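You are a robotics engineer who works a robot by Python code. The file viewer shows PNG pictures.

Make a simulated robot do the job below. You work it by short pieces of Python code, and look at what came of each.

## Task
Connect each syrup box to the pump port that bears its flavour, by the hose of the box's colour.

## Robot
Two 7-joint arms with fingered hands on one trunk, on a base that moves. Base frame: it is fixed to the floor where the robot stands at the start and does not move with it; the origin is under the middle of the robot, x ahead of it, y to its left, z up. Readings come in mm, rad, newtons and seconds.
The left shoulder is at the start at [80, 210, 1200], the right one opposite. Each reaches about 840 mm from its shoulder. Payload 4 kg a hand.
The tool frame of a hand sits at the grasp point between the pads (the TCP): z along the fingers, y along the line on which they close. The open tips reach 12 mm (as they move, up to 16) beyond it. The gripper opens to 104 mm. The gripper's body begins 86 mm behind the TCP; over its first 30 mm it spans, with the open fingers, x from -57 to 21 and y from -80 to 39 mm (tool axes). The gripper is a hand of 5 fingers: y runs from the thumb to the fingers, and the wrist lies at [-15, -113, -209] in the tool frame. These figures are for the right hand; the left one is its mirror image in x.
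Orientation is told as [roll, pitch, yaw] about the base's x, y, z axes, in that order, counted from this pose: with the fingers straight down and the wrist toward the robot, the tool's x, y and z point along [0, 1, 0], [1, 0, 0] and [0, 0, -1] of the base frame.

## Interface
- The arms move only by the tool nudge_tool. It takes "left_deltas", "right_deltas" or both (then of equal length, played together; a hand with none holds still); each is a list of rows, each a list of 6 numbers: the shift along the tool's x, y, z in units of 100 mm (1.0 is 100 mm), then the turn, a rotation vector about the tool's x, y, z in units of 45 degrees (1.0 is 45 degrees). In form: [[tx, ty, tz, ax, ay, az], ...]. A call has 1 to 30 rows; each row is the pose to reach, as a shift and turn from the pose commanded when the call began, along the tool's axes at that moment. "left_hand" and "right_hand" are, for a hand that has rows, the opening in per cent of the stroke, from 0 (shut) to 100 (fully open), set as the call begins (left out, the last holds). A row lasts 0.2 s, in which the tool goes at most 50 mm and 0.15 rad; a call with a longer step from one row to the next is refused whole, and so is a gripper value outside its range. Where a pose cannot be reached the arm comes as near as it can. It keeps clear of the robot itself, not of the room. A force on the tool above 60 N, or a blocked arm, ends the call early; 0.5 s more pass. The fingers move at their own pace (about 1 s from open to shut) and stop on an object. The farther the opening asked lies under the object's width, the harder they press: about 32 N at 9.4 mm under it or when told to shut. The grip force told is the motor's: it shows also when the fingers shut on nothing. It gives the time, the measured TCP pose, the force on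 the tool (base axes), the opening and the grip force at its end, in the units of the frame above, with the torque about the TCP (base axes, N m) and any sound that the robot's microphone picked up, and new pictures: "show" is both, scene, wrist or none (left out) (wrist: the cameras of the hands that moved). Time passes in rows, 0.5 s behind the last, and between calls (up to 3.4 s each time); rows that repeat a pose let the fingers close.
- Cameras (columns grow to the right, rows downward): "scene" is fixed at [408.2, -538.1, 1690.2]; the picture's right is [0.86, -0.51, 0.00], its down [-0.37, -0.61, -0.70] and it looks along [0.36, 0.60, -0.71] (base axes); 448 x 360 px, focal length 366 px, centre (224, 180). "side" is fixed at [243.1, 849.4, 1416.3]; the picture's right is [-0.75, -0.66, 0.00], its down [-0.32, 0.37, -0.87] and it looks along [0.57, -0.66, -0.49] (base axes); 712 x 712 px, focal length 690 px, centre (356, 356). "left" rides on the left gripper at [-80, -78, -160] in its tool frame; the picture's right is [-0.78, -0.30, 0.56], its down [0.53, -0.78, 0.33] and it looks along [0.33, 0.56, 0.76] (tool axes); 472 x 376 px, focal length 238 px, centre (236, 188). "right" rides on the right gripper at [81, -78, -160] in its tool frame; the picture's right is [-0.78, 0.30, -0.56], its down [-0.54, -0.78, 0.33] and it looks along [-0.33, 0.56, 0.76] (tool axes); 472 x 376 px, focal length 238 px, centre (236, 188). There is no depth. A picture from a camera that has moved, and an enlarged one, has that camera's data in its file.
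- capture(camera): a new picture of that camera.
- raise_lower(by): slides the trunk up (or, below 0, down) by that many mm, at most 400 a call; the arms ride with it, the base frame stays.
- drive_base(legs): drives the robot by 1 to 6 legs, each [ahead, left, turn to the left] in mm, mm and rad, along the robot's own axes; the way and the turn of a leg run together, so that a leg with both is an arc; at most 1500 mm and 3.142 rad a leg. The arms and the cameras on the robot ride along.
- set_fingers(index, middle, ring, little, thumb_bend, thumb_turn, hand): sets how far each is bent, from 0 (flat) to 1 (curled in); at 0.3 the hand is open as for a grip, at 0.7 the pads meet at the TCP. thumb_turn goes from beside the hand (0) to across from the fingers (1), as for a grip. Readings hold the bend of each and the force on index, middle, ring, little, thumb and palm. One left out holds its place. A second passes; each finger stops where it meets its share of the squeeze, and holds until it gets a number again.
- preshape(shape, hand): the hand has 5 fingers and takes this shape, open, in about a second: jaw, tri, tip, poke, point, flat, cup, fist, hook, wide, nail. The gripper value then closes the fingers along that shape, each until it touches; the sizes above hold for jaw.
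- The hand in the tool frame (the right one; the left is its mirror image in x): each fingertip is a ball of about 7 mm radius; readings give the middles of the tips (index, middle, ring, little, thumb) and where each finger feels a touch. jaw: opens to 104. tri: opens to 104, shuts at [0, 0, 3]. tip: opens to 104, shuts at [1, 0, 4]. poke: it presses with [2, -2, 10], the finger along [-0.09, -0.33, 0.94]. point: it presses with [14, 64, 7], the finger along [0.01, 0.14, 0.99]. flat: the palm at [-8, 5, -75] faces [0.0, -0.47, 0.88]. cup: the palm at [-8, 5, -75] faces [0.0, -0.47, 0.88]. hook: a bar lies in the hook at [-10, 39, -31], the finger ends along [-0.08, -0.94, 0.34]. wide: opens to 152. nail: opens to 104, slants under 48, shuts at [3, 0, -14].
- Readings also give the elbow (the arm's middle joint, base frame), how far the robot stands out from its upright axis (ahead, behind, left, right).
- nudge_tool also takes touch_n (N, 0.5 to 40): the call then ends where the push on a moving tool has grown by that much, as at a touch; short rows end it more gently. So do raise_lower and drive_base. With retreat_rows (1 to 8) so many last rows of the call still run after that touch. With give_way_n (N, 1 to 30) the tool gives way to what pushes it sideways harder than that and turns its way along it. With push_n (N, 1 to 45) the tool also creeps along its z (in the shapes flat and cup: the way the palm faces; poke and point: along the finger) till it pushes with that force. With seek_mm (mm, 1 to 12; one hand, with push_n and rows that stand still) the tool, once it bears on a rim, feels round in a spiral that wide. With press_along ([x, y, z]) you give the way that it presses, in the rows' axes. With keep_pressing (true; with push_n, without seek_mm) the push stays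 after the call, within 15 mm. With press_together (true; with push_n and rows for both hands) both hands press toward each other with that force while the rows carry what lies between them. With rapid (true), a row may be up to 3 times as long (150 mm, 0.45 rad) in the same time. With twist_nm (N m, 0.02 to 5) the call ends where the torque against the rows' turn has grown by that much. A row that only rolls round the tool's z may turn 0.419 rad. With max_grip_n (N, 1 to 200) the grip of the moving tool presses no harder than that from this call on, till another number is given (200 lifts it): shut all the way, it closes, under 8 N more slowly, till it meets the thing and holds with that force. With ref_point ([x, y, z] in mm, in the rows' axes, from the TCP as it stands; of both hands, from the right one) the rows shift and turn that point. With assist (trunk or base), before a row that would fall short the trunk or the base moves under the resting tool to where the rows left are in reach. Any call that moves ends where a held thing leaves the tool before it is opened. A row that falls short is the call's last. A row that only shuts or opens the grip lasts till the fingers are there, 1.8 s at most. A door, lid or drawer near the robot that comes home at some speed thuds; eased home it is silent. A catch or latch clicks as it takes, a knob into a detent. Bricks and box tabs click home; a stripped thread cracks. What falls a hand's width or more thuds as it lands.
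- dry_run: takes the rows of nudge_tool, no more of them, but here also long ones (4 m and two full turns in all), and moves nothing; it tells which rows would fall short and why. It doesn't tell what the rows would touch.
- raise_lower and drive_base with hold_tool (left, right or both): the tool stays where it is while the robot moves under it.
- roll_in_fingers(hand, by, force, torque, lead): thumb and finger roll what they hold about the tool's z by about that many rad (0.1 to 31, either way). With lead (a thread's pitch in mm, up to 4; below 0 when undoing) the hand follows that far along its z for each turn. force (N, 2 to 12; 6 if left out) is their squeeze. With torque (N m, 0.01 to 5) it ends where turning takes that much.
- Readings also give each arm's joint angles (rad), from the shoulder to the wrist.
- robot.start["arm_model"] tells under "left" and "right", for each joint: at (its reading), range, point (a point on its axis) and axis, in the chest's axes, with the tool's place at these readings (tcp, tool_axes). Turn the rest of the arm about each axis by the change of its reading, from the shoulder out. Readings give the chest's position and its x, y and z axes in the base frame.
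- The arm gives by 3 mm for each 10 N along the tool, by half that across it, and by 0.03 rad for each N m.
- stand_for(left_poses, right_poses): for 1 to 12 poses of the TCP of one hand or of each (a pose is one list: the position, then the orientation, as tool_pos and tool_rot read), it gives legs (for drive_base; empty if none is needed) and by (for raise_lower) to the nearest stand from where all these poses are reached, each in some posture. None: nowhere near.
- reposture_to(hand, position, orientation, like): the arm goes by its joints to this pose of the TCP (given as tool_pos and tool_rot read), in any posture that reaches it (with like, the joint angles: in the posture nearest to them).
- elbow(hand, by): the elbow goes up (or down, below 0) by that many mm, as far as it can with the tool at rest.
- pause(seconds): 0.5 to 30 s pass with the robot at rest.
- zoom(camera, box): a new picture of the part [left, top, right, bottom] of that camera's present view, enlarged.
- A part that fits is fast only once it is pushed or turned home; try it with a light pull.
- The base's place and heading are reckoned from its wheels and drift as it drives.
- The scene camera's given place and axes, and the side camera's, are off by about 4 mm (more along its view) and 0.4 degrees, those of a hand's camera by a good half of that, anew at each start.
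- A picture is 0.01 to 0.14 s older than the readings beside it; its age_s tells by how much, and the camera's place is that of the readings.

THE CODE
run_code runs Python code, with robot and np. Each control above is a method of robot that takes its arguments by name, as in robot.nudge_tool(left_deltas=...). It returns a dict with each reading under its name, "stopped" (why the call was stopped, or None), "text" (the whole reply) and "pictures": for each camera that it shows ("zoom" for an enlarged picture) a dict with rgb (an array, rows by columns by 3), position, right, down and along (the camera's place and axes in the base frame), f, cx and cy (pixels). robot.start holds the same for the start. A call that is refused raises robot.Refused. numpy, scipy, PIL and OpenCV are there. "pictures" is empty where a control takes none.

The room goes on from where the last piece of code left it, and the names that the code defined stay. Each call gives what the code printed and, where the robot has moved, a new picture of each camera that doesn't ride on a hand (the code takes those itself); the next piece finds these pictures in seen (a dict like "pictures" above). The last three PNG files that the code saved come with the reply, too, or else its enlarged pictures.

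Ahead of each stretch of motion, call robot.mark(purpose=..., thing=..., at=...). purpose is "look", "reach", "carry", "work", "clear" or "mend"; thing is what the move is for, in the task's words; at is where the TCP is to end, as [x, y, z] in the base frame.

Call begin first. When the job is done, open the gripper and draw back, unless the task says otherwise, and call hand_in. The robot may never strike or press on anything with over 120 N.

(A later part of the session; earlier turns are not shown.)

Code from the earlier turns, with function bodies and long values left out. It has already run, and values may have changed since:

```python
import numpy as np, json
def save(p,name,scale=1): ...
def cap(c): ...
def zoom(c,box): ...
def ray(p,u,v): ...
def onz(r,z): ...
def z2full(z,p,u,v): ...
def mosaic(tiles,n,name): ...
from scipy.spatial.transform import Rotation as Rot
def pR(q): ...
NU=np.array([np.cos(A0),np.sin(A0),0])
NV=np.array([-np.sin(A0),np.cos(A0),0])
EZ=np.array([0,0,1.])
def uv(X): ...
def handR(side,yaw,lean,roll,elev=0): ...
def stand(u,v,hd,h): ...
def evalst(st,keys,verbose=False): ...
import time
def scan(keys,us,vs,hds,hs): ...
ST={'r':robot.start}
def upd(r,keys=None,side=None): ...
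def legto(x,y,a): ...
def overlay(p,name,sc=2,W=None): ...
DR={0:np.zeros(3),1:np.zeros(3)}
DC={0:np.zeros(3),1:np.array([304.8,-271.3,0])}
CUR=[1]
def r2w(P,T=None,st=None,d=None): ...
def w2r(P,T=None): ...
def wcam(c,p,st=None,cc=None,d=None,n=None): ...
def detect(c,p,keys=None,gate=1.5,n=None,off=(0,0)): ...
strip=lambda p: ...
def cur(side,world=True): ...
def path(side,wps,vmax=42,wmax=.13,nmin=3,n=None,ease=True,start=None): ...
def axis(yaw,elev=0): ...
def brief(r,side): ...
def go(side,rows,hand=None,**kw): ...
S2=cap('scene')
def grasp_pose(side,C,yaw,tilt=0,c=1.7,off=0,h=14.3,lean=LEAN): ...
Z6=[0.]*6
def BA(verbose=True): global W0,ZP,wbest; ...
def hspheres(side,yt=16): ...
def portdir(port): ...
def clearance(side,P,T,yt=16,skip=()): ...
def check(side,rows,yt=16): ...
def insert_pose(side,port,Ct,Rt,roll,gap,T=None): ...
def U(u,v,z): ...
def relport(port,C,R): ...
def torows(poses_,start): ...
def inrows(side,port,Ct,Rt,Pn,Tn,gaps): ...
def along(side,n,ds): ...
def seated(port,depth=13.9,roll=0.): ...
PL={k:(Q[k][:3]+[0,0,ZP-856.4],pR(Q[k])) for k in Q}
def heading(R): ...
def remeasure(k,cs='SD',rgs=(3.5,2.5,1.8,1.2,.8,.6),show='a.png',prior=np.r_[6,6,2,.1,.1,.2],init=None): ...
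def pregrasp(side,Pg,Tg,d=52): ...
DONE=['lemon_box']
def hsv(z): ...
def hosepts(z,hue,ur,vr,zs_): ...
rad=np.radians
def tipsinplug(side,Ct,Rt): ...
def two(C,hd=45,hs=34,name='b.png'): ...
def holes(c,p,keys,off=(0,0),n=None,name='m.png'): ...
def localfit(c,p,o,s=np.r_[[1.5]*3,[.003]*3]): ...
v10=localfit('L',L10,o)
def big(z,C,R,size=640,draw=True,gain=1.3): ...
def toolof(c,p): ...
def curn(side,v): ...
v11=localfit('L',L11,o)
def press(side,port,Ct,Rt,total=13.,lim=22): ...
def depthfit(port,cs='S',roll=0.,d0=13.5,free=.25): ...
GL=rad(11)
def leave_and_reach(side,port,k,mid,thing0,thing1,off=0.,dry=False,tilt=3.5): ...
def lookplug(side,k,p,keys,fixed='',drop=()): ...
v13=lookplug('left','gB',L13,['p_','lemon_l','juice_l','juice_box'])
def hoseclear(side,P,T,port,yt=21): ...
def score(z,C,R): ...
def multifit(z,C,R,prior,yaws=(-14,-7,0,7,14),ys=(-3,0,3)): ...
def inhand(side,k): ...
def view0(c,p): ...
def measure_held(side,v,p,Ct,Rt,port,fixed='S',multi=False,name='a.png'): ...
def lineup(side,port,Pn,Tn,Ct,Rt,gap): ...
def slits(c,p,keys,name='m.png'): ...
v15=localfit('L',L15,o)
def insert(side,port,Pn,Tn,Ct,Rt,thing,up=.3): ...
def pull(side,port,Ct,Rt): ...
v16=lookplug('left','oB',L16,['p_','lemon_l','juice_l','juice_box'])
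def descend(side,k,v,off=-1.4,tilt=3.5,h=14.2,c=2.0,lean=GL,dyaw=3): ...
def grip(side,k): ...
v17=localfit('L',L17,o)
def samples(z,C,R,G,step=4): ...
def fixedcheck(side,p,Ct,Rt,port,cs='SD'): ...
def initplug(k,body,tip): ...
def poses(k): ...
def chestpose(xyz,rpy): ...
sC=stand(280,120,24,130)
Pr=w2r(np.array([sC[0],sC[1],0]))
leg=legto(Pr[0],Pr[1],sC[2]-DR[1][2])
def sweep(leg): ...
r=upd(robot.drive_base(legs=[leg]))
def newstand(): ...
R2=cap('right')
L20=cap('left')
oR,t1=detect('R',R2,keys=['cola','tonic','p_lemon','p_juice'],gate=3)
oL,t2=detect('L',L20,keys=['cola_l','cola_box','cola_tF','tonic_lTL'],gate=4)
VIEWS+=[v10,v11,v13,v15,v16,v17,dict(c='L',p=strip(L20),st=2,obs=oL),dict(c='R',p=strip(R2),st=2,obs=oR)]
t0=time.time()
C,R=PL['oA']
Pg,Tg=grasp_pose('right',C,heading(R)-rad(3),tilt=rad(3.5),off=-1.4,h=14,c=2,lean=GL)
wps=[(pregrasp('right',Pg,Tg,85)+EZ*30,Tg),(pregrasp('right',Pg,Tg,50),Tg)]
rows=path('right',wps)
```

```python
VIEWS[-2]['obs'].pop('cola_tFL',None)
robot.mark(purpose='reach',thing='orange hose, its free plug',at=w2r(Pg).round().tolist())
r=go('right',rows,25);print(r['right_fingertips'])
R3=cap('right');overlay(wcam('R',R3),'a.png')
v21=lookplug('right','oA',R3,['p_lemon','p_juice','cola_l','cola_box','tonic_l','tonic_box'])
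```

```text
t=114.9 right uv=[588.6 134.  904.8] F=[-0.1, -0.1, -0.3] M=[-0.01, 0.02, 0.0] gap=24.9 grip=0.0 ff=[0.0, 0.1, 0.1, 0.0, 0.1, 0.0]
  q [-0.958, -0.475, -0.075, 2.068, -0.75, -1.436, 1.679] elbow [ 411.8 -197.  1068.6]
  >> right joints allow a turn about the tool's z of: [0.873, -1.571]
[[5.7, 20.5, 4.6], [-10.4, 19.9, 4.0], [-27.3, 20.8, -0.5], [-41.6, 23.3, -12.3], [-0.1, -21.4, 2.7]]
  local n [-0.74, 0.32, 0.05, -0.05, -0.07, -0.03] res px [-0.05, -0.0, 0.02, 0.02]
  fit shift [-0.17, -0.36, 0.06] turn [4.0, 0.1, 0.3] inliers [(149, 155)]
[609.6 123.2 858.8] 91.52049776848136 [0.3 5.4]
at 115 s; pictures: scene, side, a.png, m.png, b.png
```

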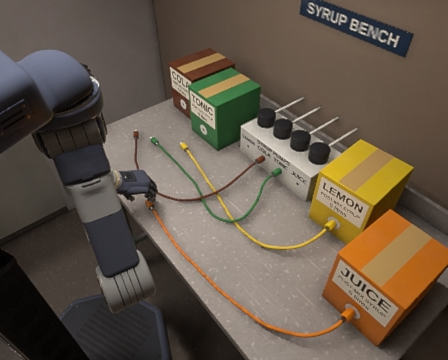

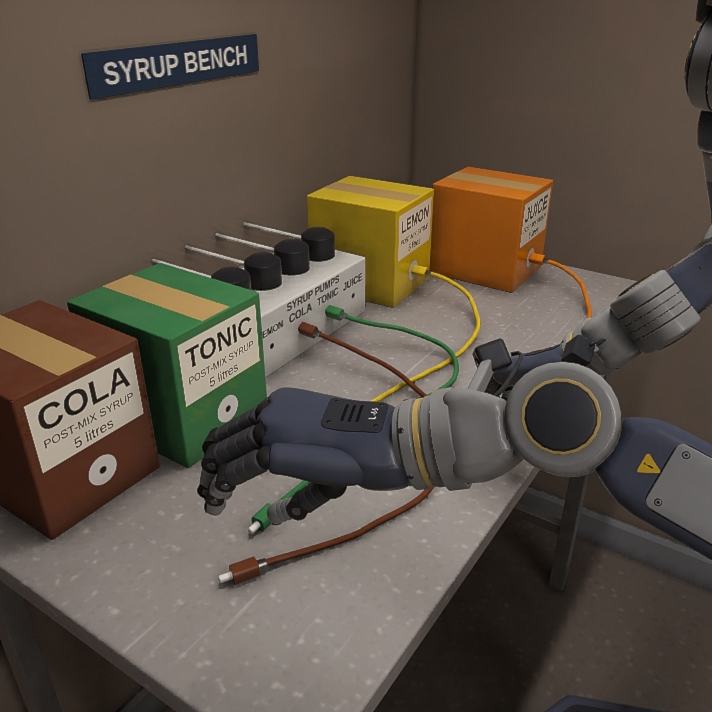

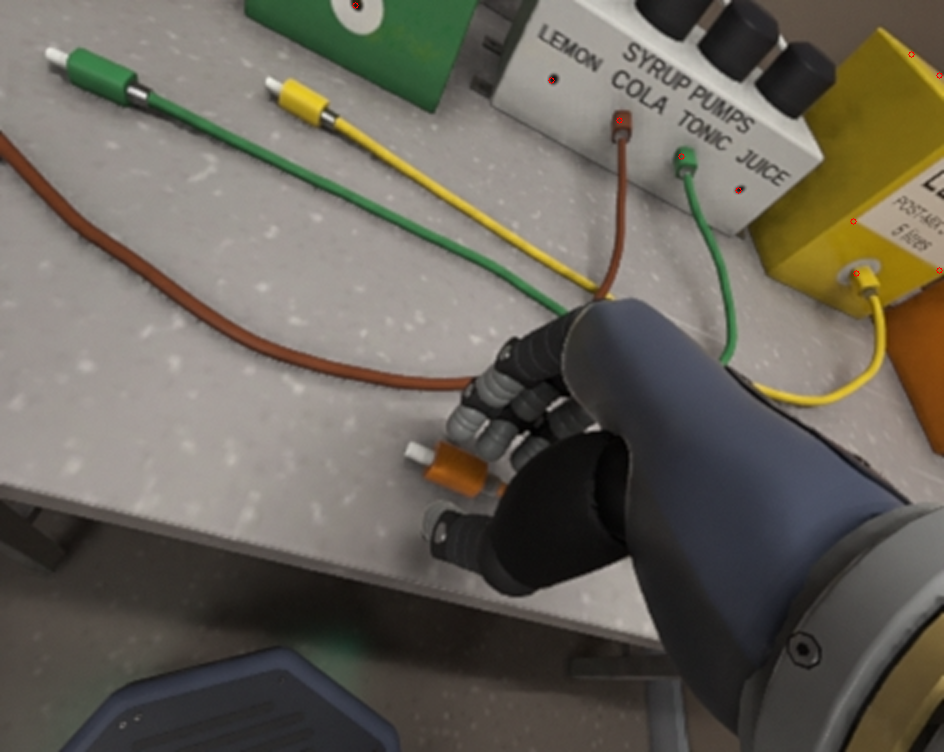

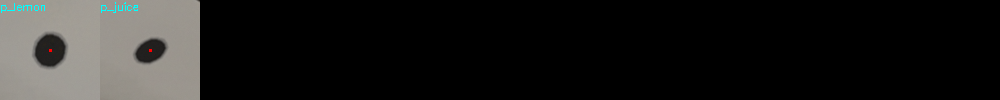

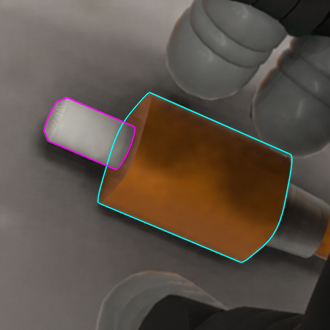

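```python
VIEWS.append(v21)
Ct,Rt=descend('right','oA',v21,h=13.9)
two(PL['oA'][0],35,28)
```

```text
every row is in reach
right 
t=117.6 right uv=[606.9 121.5 865.2] F=[0.2, 0.0, -0.9] M=[0.0, 0.0, 0.02] gap=24.9 grip=0.0 ff=[0.1, 0.0, 0.1, 0.0, 0.0, 0.1]
  q [-0.955, -0.506, 0.024, 1.96, -0.707, -1.276, 1.696] elbow [ 405.3 -206.8 1076. ]
  >> right joints allow a turn about the tool's z of: [1.222, -1.571]
  touch None
  best score 156
in tool [0.3 1.2 6.9] [0.982, -0.051, 0.181] lean 10.4
tips in plug frame [[3.9, -18.6, 6.6], [-12.0, -17.6, 4.1], [-29.5, -17.4, 5.4], [-45.8, -17.4, 14.6], [0.0, 23.0, -0.0]]
at 118 s; pictures: scene, side, a.png, b.png
```

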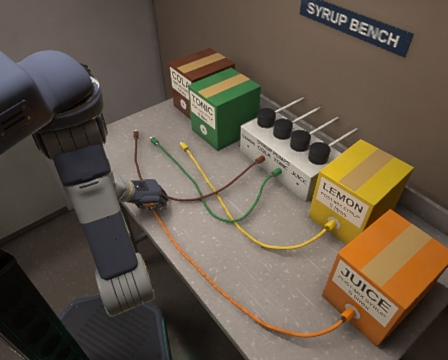

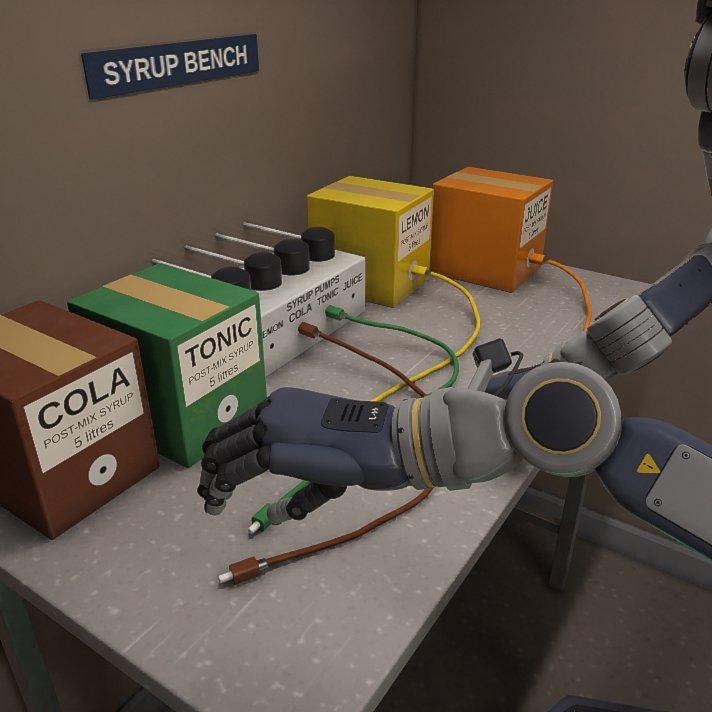

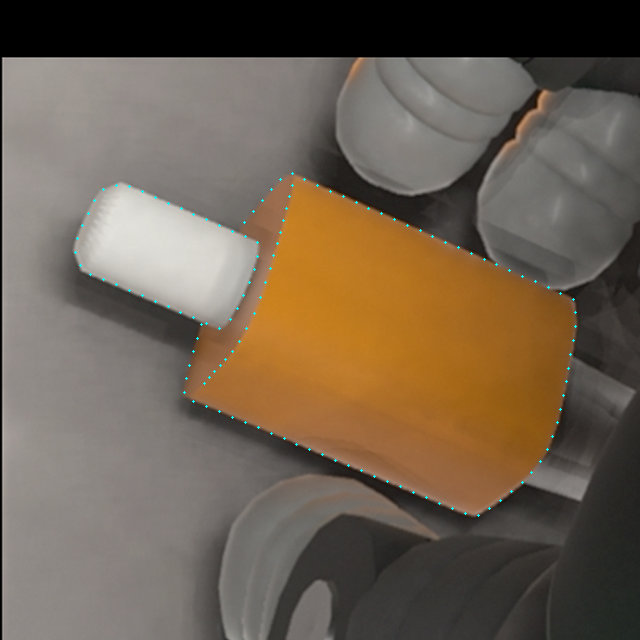

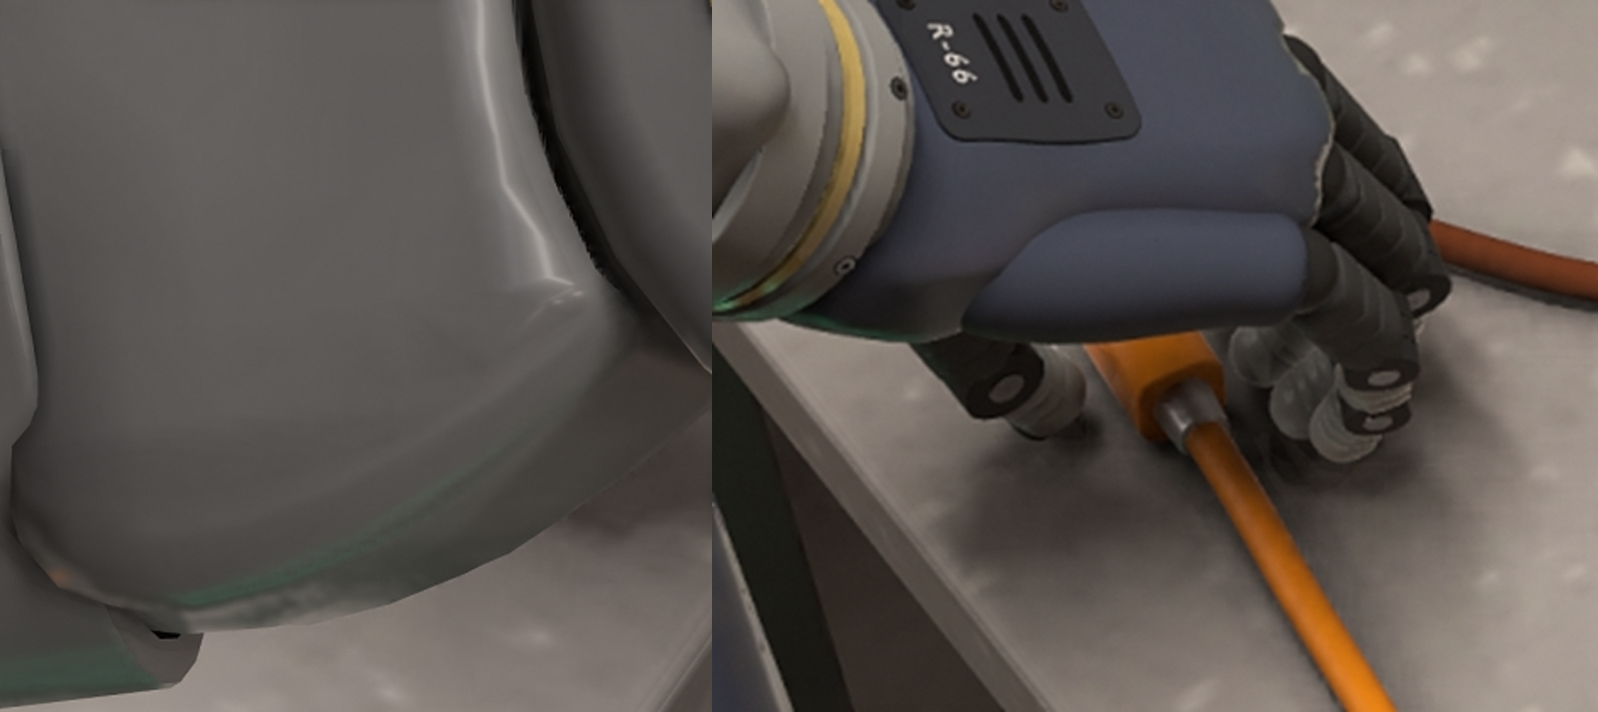

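```python
P,T=cur('right')
Tn_=Rot.from_rotvec((T@Rt[:,0])*rad(2.0)).as_matrix()@T
r=go('right',torows([(P-EZ*2.2,Tn_)],(P,T)),touch_n=4);print(r.get('right_touch'))
Ct,Rt=grip('right','oA')
Ph,Th=insert_pose('right','p_juice',Ct,Rt,18,-14);print('home',clearance('right',Ph,Th,13.5),clearance('right',Ph,Th,skip=range(4)),hoseclear('right',Ph,Th,'p_tonic'))
S_=hspheres('right',21);X=S_[:,:3]@Th.T+Ph;print('to lemon box side',np.min(X@NV-S_[:,3]))
P,T=cur('right');Pi,Ti=insert_pose('right','p_juice',Ct,Rt,18,38)
wps=[(P+EZ*40,T),(U(660,90,985),handR('right',rad(62),GL,rad(5))),(U(810,-70,985),handR('right',rad(5),GL,rad(16))),(Pi-NU*22+EZ*16,Ti),(Pi,Ti)]
rows=path('right',wps);check('right',rows)
```

```text
t=118.4 right uv=[607.4 120.2 863. ] F=[0.4, 0.8, 0.0] M=[0.0, -0.02, -0.04] gap=25.5 grip=0.1 ff=[0.1, 0.3, 0.1, 0.0, 0.0, 0.0]
  q [-0.948, -0.503, 0.044, 1.967, -0.663, -1.271, 1.662] elbow [ 402.7 -203.  1073.4]
  >> right joints allow a turn about the tool's z of: [1.222, -1.571]
[None, [-15.3, 18.0, 12.0], None, None, None]
t=119.9 right uv=[607.4 120.  862.9] F=[0.5, -1.0, 1.3] M=[0.0, -0.03, 0.03] gap=10.5 grip=32.4 ff=[17.7, 9.9, 1.4, 0.0, 29.4, 0.0]
  q [-0.948, -0.503, 0.044, 1.965, -0.663, -1.271, 1.662] elbow [ 402.7 -203.  1073.4]
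  >> right joints allow a turn about the tool's z of: [1.222, -1.571]
[[3.3, 15.0, 4.1], [-9.9, 13.2, 4.5], [-27.1, 6.0, -0.1], [-43.2, 7.0, -12.2], [2.7, -10.8, 1.9]] [[4.2, 12.1, 3.9], [-9.2, 9.2, 4.0], [-22.5, 3.1, 0.8], None, [2.0, -7.0, 1.9]]
  best score 123
in tool [1.7 2.4 5. ] [0.972, 0.155, 0.174] lean 10.0
tips in plug frame [[3.4, -11.8, 3.4], [-9.7, -12.5, 0.8], [-28.3, -7.9, 1.5], [-45.9, -10.0, 11.1], [-1.6, 13.5, 0.8]]
home (-1.8, 'pump', 1) (9.6, 'pump', 12) (33.5, 12)
to lemon box side -181.73779517734624
19 rows [(279.8, 'tonic', 2), (279.7, 'tonic', 2), (271.7, 'tonic', 2), (262.8, 'tonic', 2), (255.3, 'tonic', 2), (249.3, 'tonic', 2), (247.0, 'tonic', 2), (247.3, 'tonic', 1), (235.2, 'tonic', 22), (224.3, 'tonic', 22), (218.9, 'tonic', 22), (220.0, 'tonic', 22), (203.8, 'pump', 1), (174.6, 'lemon', 3), (134.6, 'lemon', 3), (97.1, 'lemon', 3), (63.1, 'lemon', 3), (41.9, 'lemon', 3), (33.8, 'lemon', 3)]
every row is in reach
right
at 120 s; pictures: scene, side, a.png
```

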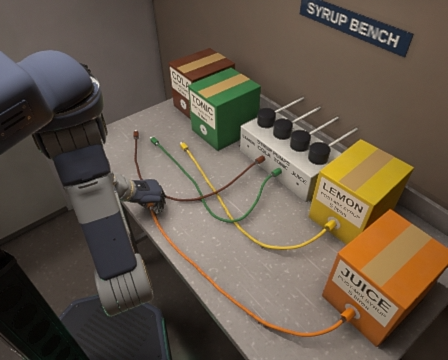

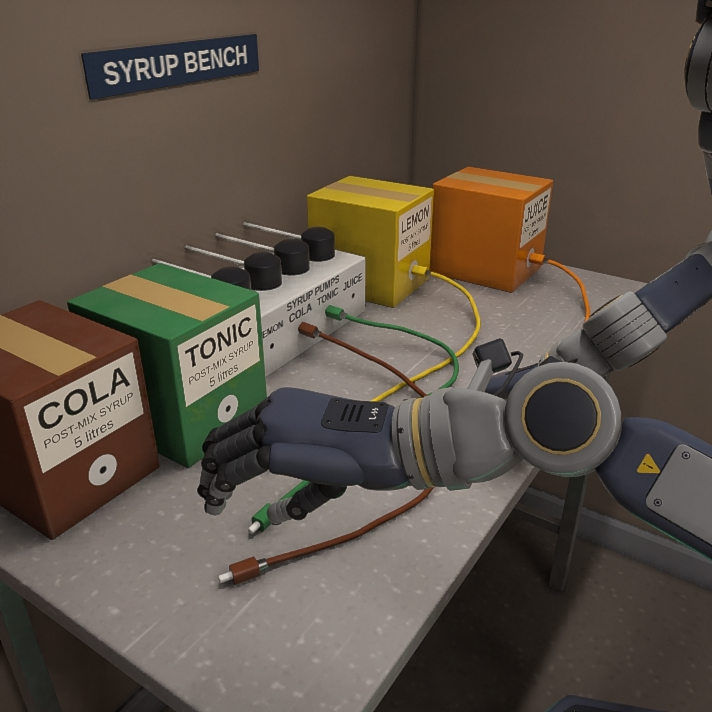

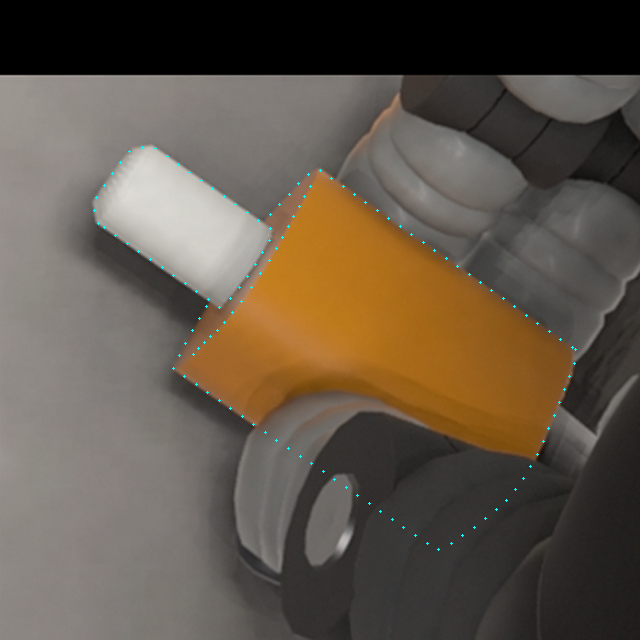

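```python
robot.mark(purpose='carry',thing='orange hose plug to the JUICE pump port',at=w2r(Ph).round().tolist())
r=go('right',rows);print(r['right_fingertips'],r.get('right_touch'))
R4=cap('right');overlay(wcam('R',R4),'b.png')
zz=slits('R',R4,['p_lemon','p_juice'])
P,T=cur('right');two(P+T@Ct,name='c.png')
```

```text
t=124.2 right uv=[ 915.8 -119.4  902.4] F=[0.0, -0.2, 0.4] M=[0.01, -0.01, 0.0] gap=10.0 grip=32.6 ff=[18.0, 9.2, 1.1, 0.1, 29.3, 0.1]
  q [0.065, 0.541, 0.672, 1.297, -0.536, -1.407, 1.199] elbow [ 568.7   12.4 1065.3]
  >> right joints allow a turn about the tool's z of: [1.571, -3.142]
[[3.3, 15.0, 4.1], [-9.9, 13.2, 4.5], [-27.1, 6.0, -0.1], [-43.2, 7.0, -12.2], [2.7, -10.8, 1.9]] [[4.0, 11.9, 4.1], [-10.5, 8.0, 2.0], [-22.8, 2.1, 0.6], None, [2.3, -7.1, 1.9]]
p_lemon [-1004.5  1852.8]
p_juice [238.8 188.4]
at 124 s; pictures: scene, side, b.png, m.png, c.png
```

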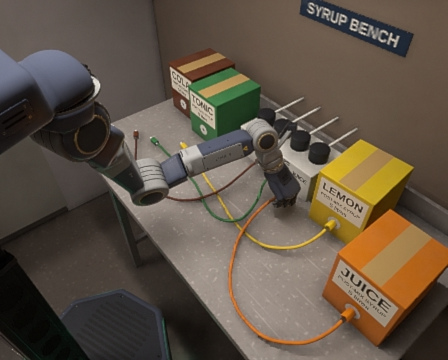

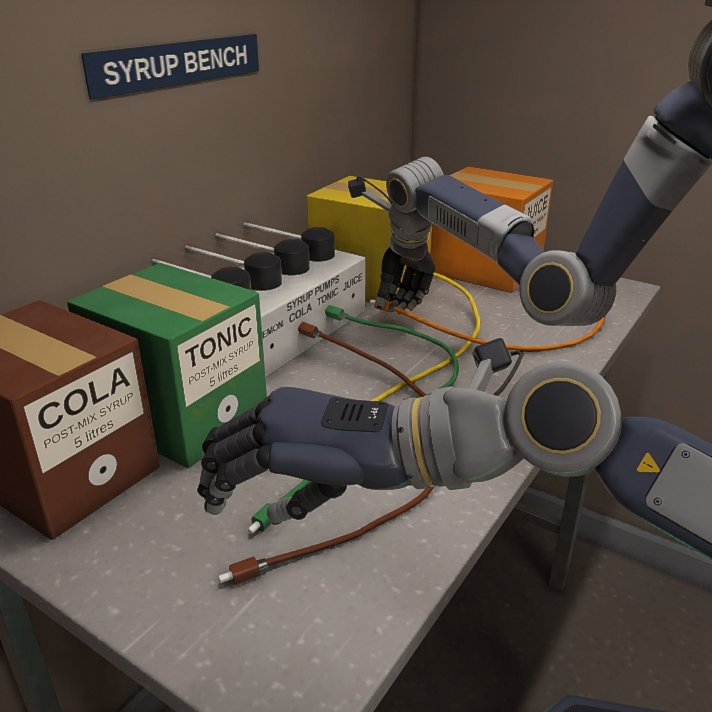

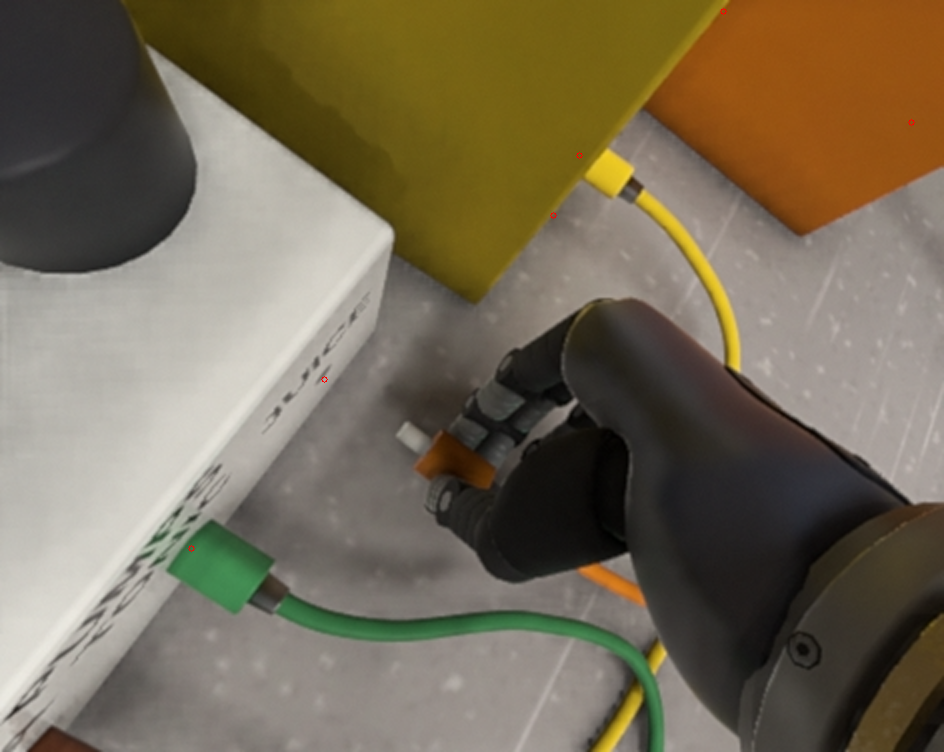

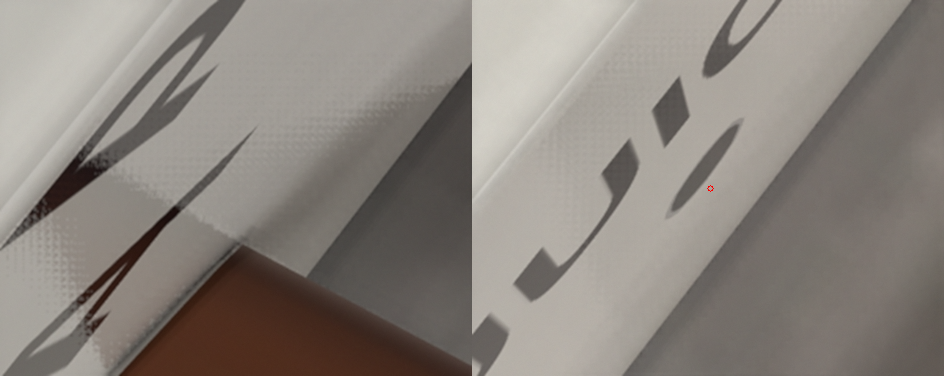

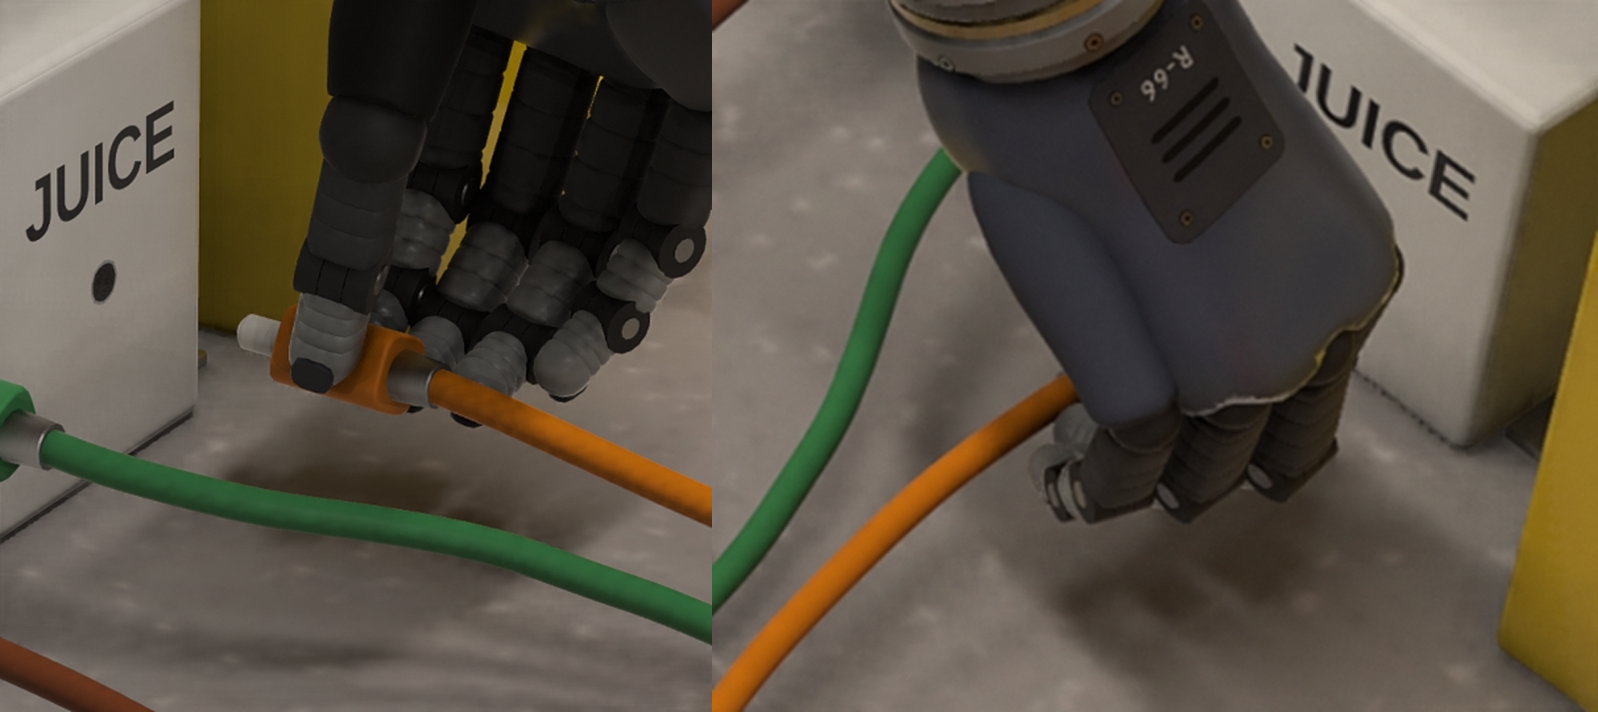

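```python
v22=localfit('R',R4,{'p_juice':z2full(zz['p_juice'],R4,233,168.5)},np.r_[1.5,1.5,.8,.002,.002,.002])
Pn,Tn,Ct,Rt=measure_held('right',v22,R4,Ct,Rt,'p_juice',fixed='D',name='b.png')
R5=lineup('right','p_juice',Pn,Tn,Ct,Rt,9)
Pn,Tn=fixedcheck('right',R5,Ct,Rt,'p_juice','D')
zz=slits('R',R5,['p_juice'])
```

```text
local n [0.44, 1.56, 0.04, -0.03, 0.01, -0.01] res px [0.0, 0.01]
  fit shift [0.48, 0.19, 0.39] turn [-2.9, -0.1, -1.9] inliers [(124, 126)]
  tip vs p_juice: depth -37.54 left -0.23 up -1.97 | yaw -1.8 elev -0.7
  fit shift [-0.01, -0.01, -0.06] turn [1.3, 0.2, -0.2] inliers [(124, 126), (84, 88)]
  tip vs p_juice: depth -37.55 left -0.24 up -2.14 | yaw -1.9 elev -0.9
  in tool [2.2 2.4 4.8] [0.965, 0.19, 0.18]
tips in plug frame [[3.3, -11.9, 2.8], [-9.7, -13.0, 0.1], [-28.5, -9.2, 0.9], [-46.0, -12.1, 10.4], [-2.5, 13.2, 0.9]]
t=125.5 right uv=[ 944.4 -119.7  905.3] F=[-0.2, 0.0, -0.8] M=[0.02, -0.01, -0.02] gap=10.3 grip=32.2 ff=[18.1, 9.2, 1.0, 0.1, 29.4, 0.1]
  q [0.113, 0.614, 0.651, 1.19, -0.557, -1.351, 1.178] elbow [ 589.6   13.3 1074.7]
  >> right joints allow a turn about the tool's z of: [1.222, -2.793]
[[3.3, 15.0, 4.1], [-9.9, 13.2, 4.5], [-27.1, 6.0, -0.1], [-43.2, 7.0, -12.2], [2.7, -10.8, 1.9]]
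  tip vs p_juice: depth -8.31 left -1.80 up 0.70 | yaw -0.0 elev 0.1
  fit shift [-0.27, -0.21, -0.86] turn [-0.0, 0.1, 0.0] inliers [(85, 88)]
  tip vs p_juice: depth -8.57 left -1.55 up -0.18 | yaw 0.0 elev 0.0
p_juice [238.9 185.3]
at 126 s; pictures: scene, side, b.png, a.png, m.png
```

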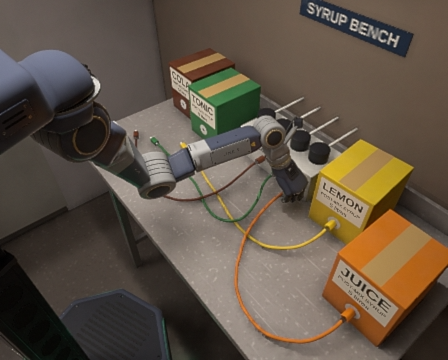

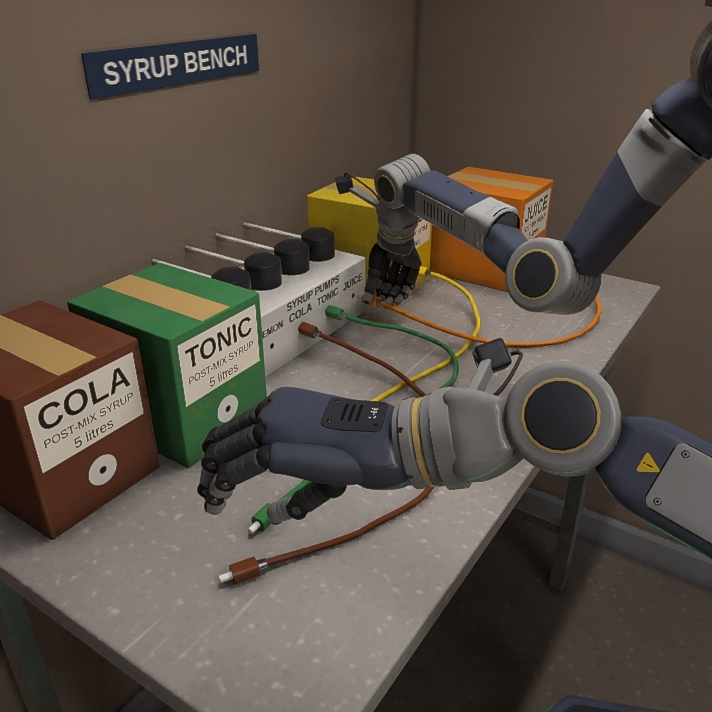

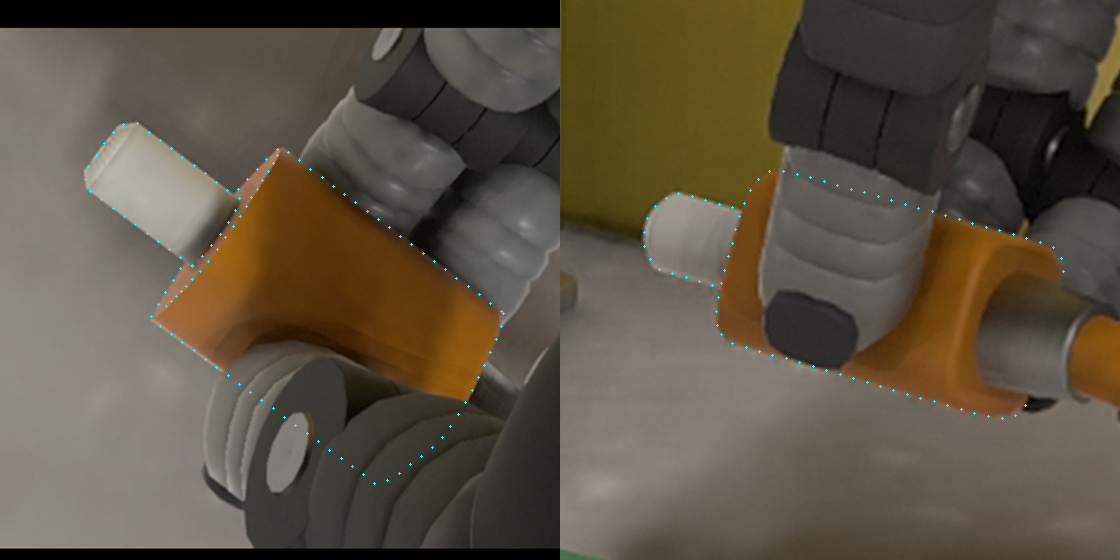

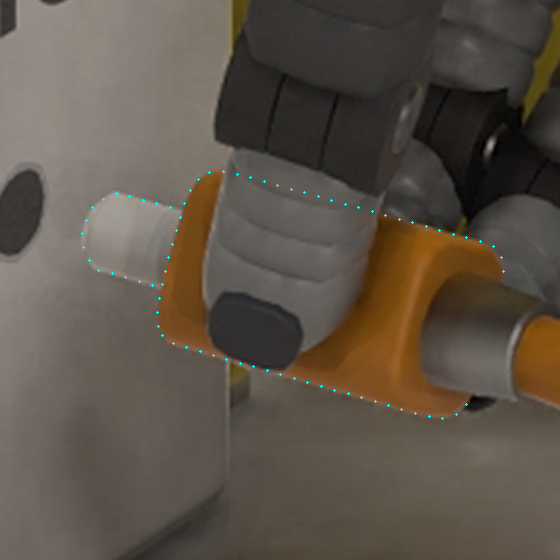

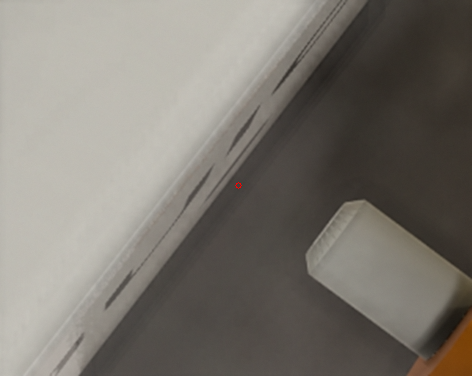

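```python
v23=localfit('R',R5,{'p_juice':z2full(zz['p_juice'],R5,235,167)},np.r_[1.5,1.5,.8,.002,.002,.002])
Pn,Tn,Ct,Rt=measure_held('right',v23,R5,Ct,Rt,'p_juice',fixed='D',name='b.png')
t=relport('p_juice',Pn+Tn@Ct,Tn@Rt)
if np.linalg.norm(t[1:])<2.5:
    ok=insert('right','p_juice',Pn,Tn,Ct,Rt,'orange hose plug into the JUICE pump port');print(ok)
    if ok:
        pull('right','p_juice',Ct,Rt);mosaic(depthfit('p_juice','D',22),1,'a.png')
```

```text
local n [0.32, 1.48, -0.02, -0.03, 0.01, -0.01] res px [0.0, 0.01]
  fit shift [0.04, 0.15, 0.21] turn [-0.6, -0.2, 0.1] inliers [(121, 124)]
  tip vs p_juice: depth -9.45 left -0.27 up 0.72 | yaw -0.1 elev 0.3
  fit shift [-0.02, -0.02, -0.04] turn [0.7, 0.2, -0.1] inliers [(123, 126), (85, 90)]
  tip vs p_juice: depth -9.47 left -0.27 up 0.56 | yaw -0.1 elev 0.0
  in tool [2.3 2.3 4.6] [0.965, 0.19, 0.18]
tips in plug frame [[3.3, -12.0, 2.6], [-9.7, -13.2, -0.1], [-28.5, -9.3, 0.7], [-46.0, -12.3, 10.2], [-2.6, 13.1, 0.7]]
  tip vs p_juice: depth -9.47 left -0.27 up 0.56 | yaw -0.1 elev 0.0
t=127.0 right uv=[ 957.9 -119.7  905.1] F=[-4.9, -0.6, -1.0] M=[0.01, 0.05, -0.01] gap=10.1 grip=31.8 ff=[18.1, 9.7, 1.6, 0.0, 29.4, 0.1]
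  q [0.141, 0.668, 0.639, 1.108, -0.581, -1.33, 1.194] elbow [ 606.2    8.2 1084.1]
  >> right joints allow a turn about the tool's z of: [1.047, -2.618]
  tip vs p_juice: depth 5.16 left -2.29 up 0.63 | yaw -0.2 elev -0.3
t=128.5 right uv=[ 967.2 -119.7  904.6] F=[-13.1, -2.6, -0.1] M=[-0.03, -0.01, -0.02] gap=10.0 grip=32.4 ff=[18.6, 10.2, 2.6, 0.1, 30.8, 0.0]
  q [0.166, 0.71, 0.628, 1.037, -0.604, -1.312, 1.206] elbow [ 615.6    9.4 1091.3]
  >> right joints allow a turn about the tool's z of: [0.873, -2.443]
  >> heard: snap
  tip vs p_juice: depth 14.40 left -2.33 up -0.08 | yaw -0.3 elev -0.7
[[3.7, 12.1, 4.3], [-9.5, 8.6, 3.0], [-24.4, 1.6, -0.3], None, [2.3, -6.9, 1.7]]
True
t=129.4 right uv=[ 967.5 -119.6  904.6] F=[2.8, -1.8, -4.5] M=[0.02, -0.02, 0.04] gap=9.6 grip=32.2 ff=[19.2, 9.9, 1.0, 0.1, 28.1, 0.0]
  q [0.15, 0.684, 0.634, 1.084, -0.586, -1.316, 1.199] elbow [ 610.4    8.5 1086.2]
  >> right joints allow a turn about the tool's z of: [1.047, -2.618]
  tip vs p_juice: depth 14.78 left -2.17 up 0.35 | yaw -0.1 elev 0.1
pull N 2.5
  fit shift [0.92, -0.03, 0.14] turn [5.8, 0.4, -0.1] inliers [(63, 67)]
  tip vs p_juice: depth 14.42 left -0.06 up -0.10 | yaw 0.0 elev -0.4
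at 129 s; pictures: scene, side, b.png, a.png
```

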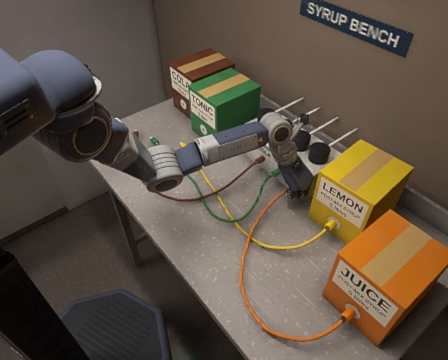

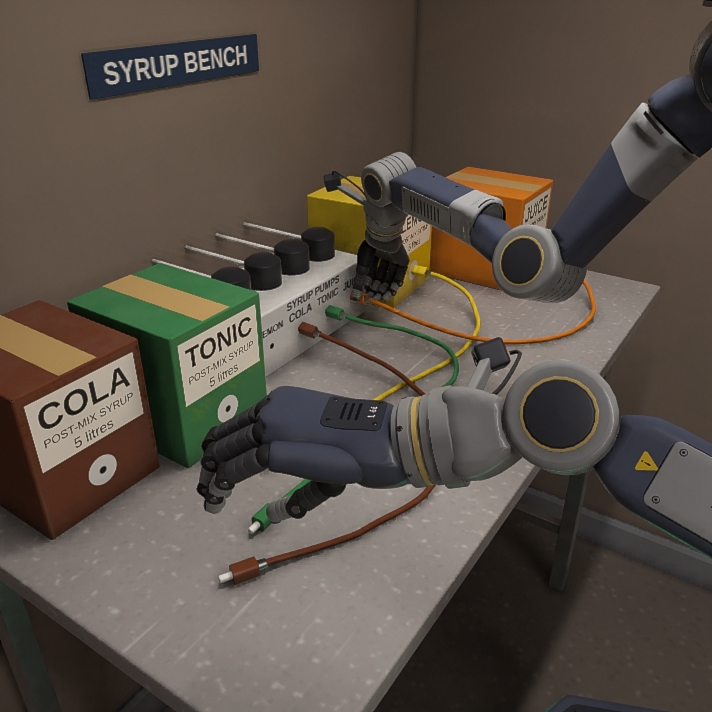

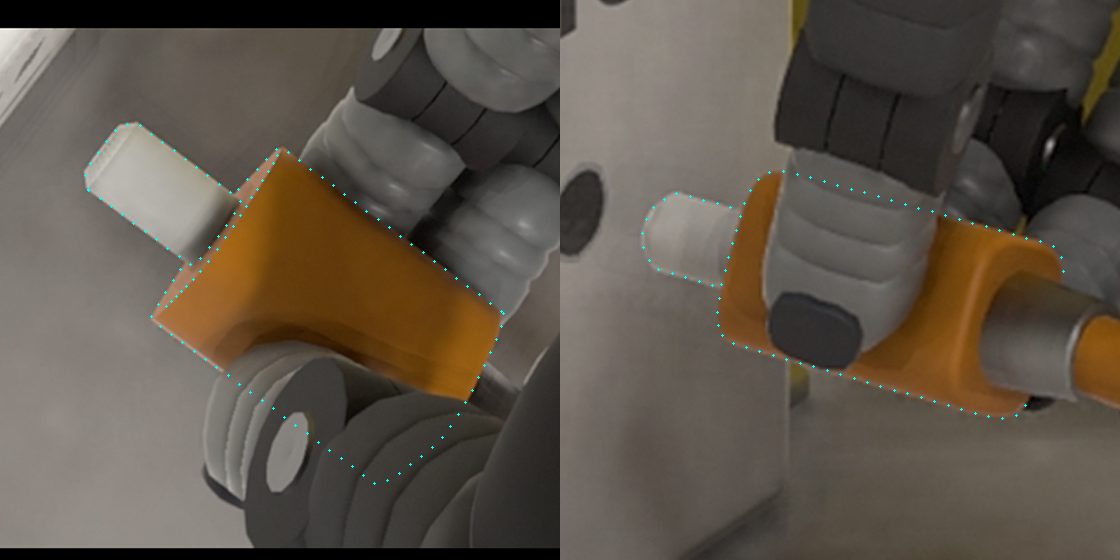

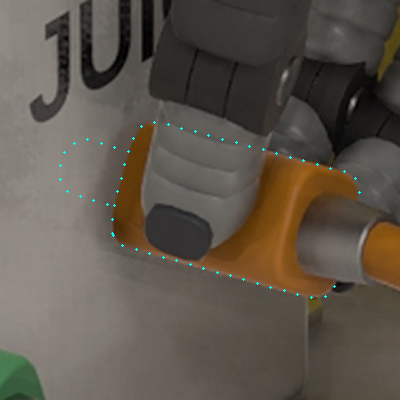

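```python
DONE.append('p_juice');VIEWS+=[v22,v23];BA()
o=scan(['yA','gA','bA'],[265,280],[330,360,390],[25,32,38],[130]);print(np.array(o[:12]).tolist())
a=zoom('scene',[60,170,200,300]);save(a,'a.png',2)
print('leg foot',uv(onz(ray(wcam('S',S2),135,263),0)),uv(onz(ray(wcam('R',R3),50/2,565/2),0)))
```

```text
drift {1: [6.28, -5.6, -0.01], 2: [7.85, -2.46, -0.25]} zport 899.79 yaws [ 6.8  7.4 11.4  7.6  7.3]
L [-1.54, 0.57, -4.02, -0.13, 0.21, -0.04] R [0.16, -3.1, -1.19, 0.18, -0.13, -0.03]
last {'p_juice': [0.0, 0.0]} n [0.01, 0.1, -0.01, -0.01, 0.0, -0.0]
[[0.54, 265.0, 360.0, 38.0, 130.0], [0.52, 265.0, 390.0, 38.0, 130.0], [0.51, 265.0, 330.0, 38.0, 130.0], [0.5, 280.0, 390.0, 25.0, 130.0], [0.5, 280.0, 360.0, 38.0, 130.0], [0.5, 265.0, 360.0, 32.0, 130.0], [0.49, 280.0, 390.0, 38.0, 130.0], [0.49, 280.0, 390.0, 32.0, 130.0], [0.49, 265.0, 390.0, 32.0, 130.0], [0.47, 280.0, 360.0, 32.0, 130.0], [0.47, 280.0, 330.0, 32.0, 130.0], [0.46, 280.0, 330.0, 38.0, 130.0]]
leg foot [615.3 543.4   0. ] [616.7 517.3   0. ]
at 129 s; pictures: a.png
```

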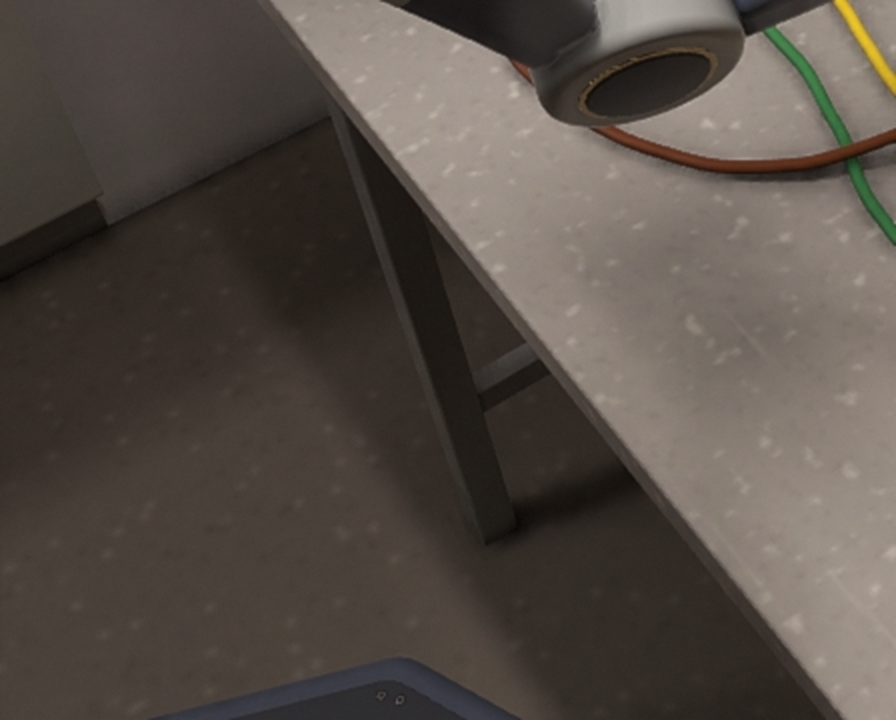

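```python
sA=stand(265,345,35,130)
Pr=w2r(np.array([sA[0],sA[1],0]));leg=legto(Pr[0],Pr[1],sA[2]-DR[CUR[0]][2]);print(leg)
C,R=PL['yA'];Pg,Tg=grasp_pose('right',C,heading(R)-rad(3),tilt=rad(3.5),off=-1.4,h=14,c=2,lean=GL)
x0,y0,a0=ST['r']['robot x, y, heading'];B0=r2w([x0,y0,0]);Rz=Rot.from_euler('z',-leg[2]).as_matrix()
Pw=U(790,280,990);ready=(B0+Rz@(Pw-[sA[0],sA[1],0]),Rz@Tg);print(uv(ready[0]))
P,T=cur('right');n=axis(portdir('p_juice'));w0=(P-T[:,2]*30-n*5,T)
wps=[w0,(U(900,-85,975),handR('right',rad(30),GL,rad(12))),ready]
rows=[Z6,Z6]+path('right',wps);check('right',rows,21)
robot.mark(purpose='clear',thing='orange hose plug in the JUICE pump port',at=w2r(ready[0]).round().tolist())
r=go('right',rows,25)
sweep(leg)
```

```text
[93.82365572217704, 209.90768992366105, 0.21289132019884494]
[783.7 -58.1 990. ]
14 rows [(-3.5, 'pump', 1), (-3.5, 'pump', 1), (-0.1, 'pump', 1), (12.0, 'lemon', 5), (34.9, 'pump', 1), (56.9, 'pump', 1), (78.0, 'pump', 1), (97.4, 'pump', 1), (114.9, 'pump', 1), (130.5, 'pump', 1), (142.9, 'lemon', 5), (152.9, 'lemon', 5), (158.7, 'lemon', 8), (160.6, 'lemon', 8)]
every row is in reach
right 
t=134.1 right uv=[781.3 -56.2 992.2] F=[-0.2, 0.6, 0.5] M=[-0.01, 0.01, -0.03] gap=27.5 grip=0.0 ff=[0.0, 0.1, 0.0, 0.0, 0.0, 0.0]
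  q [-0.098, -0.134, 0.536, 2.157, -0.019, -1.319, 0.419] elbow [ 385.7  -62.5 1036.5]
  >> right joints allow a turn about the tool's z of: [3.665, -1.571]
[284.  116.4] [ 640.7  520.5 1064. ] (283.5, 'cola') [781.3 -56.2 992.2] (163.0, 'lemon')
[284.1 162.3] [ 623.3  581.3 1064. ] (305.9, 'cola') [788.3  11.1 992.2] (159.5, 'pump')
[282.3 208.3] [ 603.3  641.3 1064. ] (340.9, 'cola') [792.5  78.7 992.2] (143.6, 'tonic')
[278.5 254.1] [ 580.9  700.4 1064. ] (385.3, 'cola') [793.8 146.3 992.2] (96.0, 'tonic')
[272.8 299.7] [ 555.9  758.5 1064. ] (436.1, 'cola') [792.2 214.  992.2] (78.0, 'tonic')
[265.2 345.1] [ 528.4  815.5 1064. ] (491.4, 'cola') [787.7 281.5 992.2] (81.0, 'tonic')
at 134 s; pictures: scene, side
```

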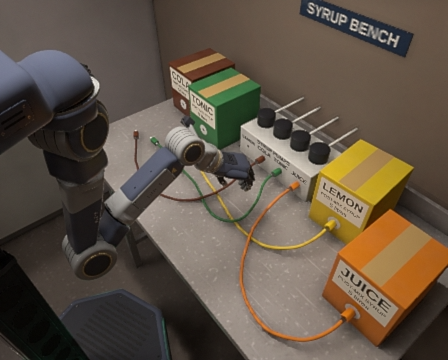

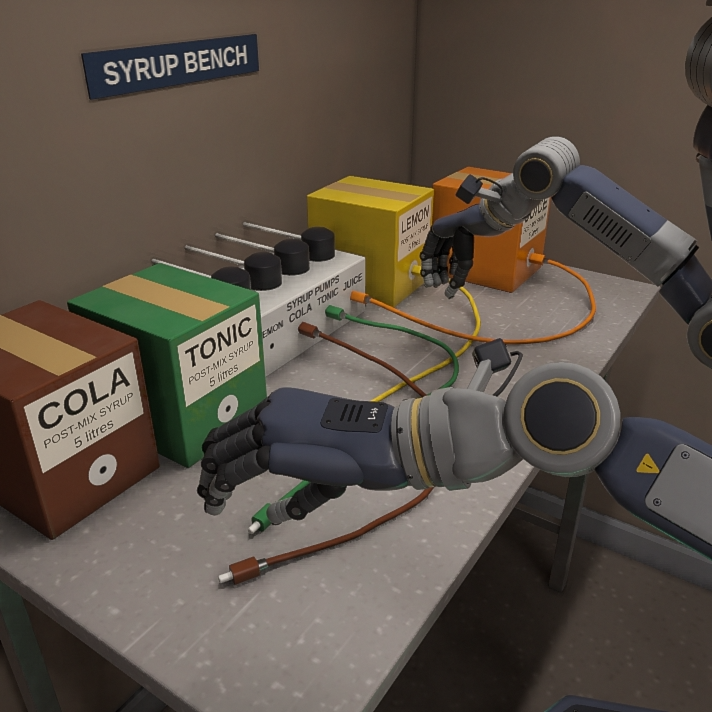

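```python
robot.mark(purpose='reach',thing='yellow hose, its free plug',at=w2r(Pg).round().tolist())
r=upd(robot.drive_base(legs=[leg]));print(r['robot x, y, heading'],r['stopped']);newstand();brief(r,'right')
R6=cap('right');overlay(wcam('R',R6),'a.png')
```

```text
[212.4, 371.9, 0.737] None
t=136.3 right uv=[789.8 276.9 993.9] F=[0.1, 1.2, -0.5] M=[-0.04, -0.01, 0.01] gap=27.5 grip=0.0 ff=[0.0, 0.1, 0.1, 0.0, 0.1, 0.0]
  q [-0.098, -0.129, 0.536, 2.155, -0.023, -1.323, 0.419] elbow [ 402.4  186.1 1034. ]
at 136 s; pictures: scene, side, a.png
```

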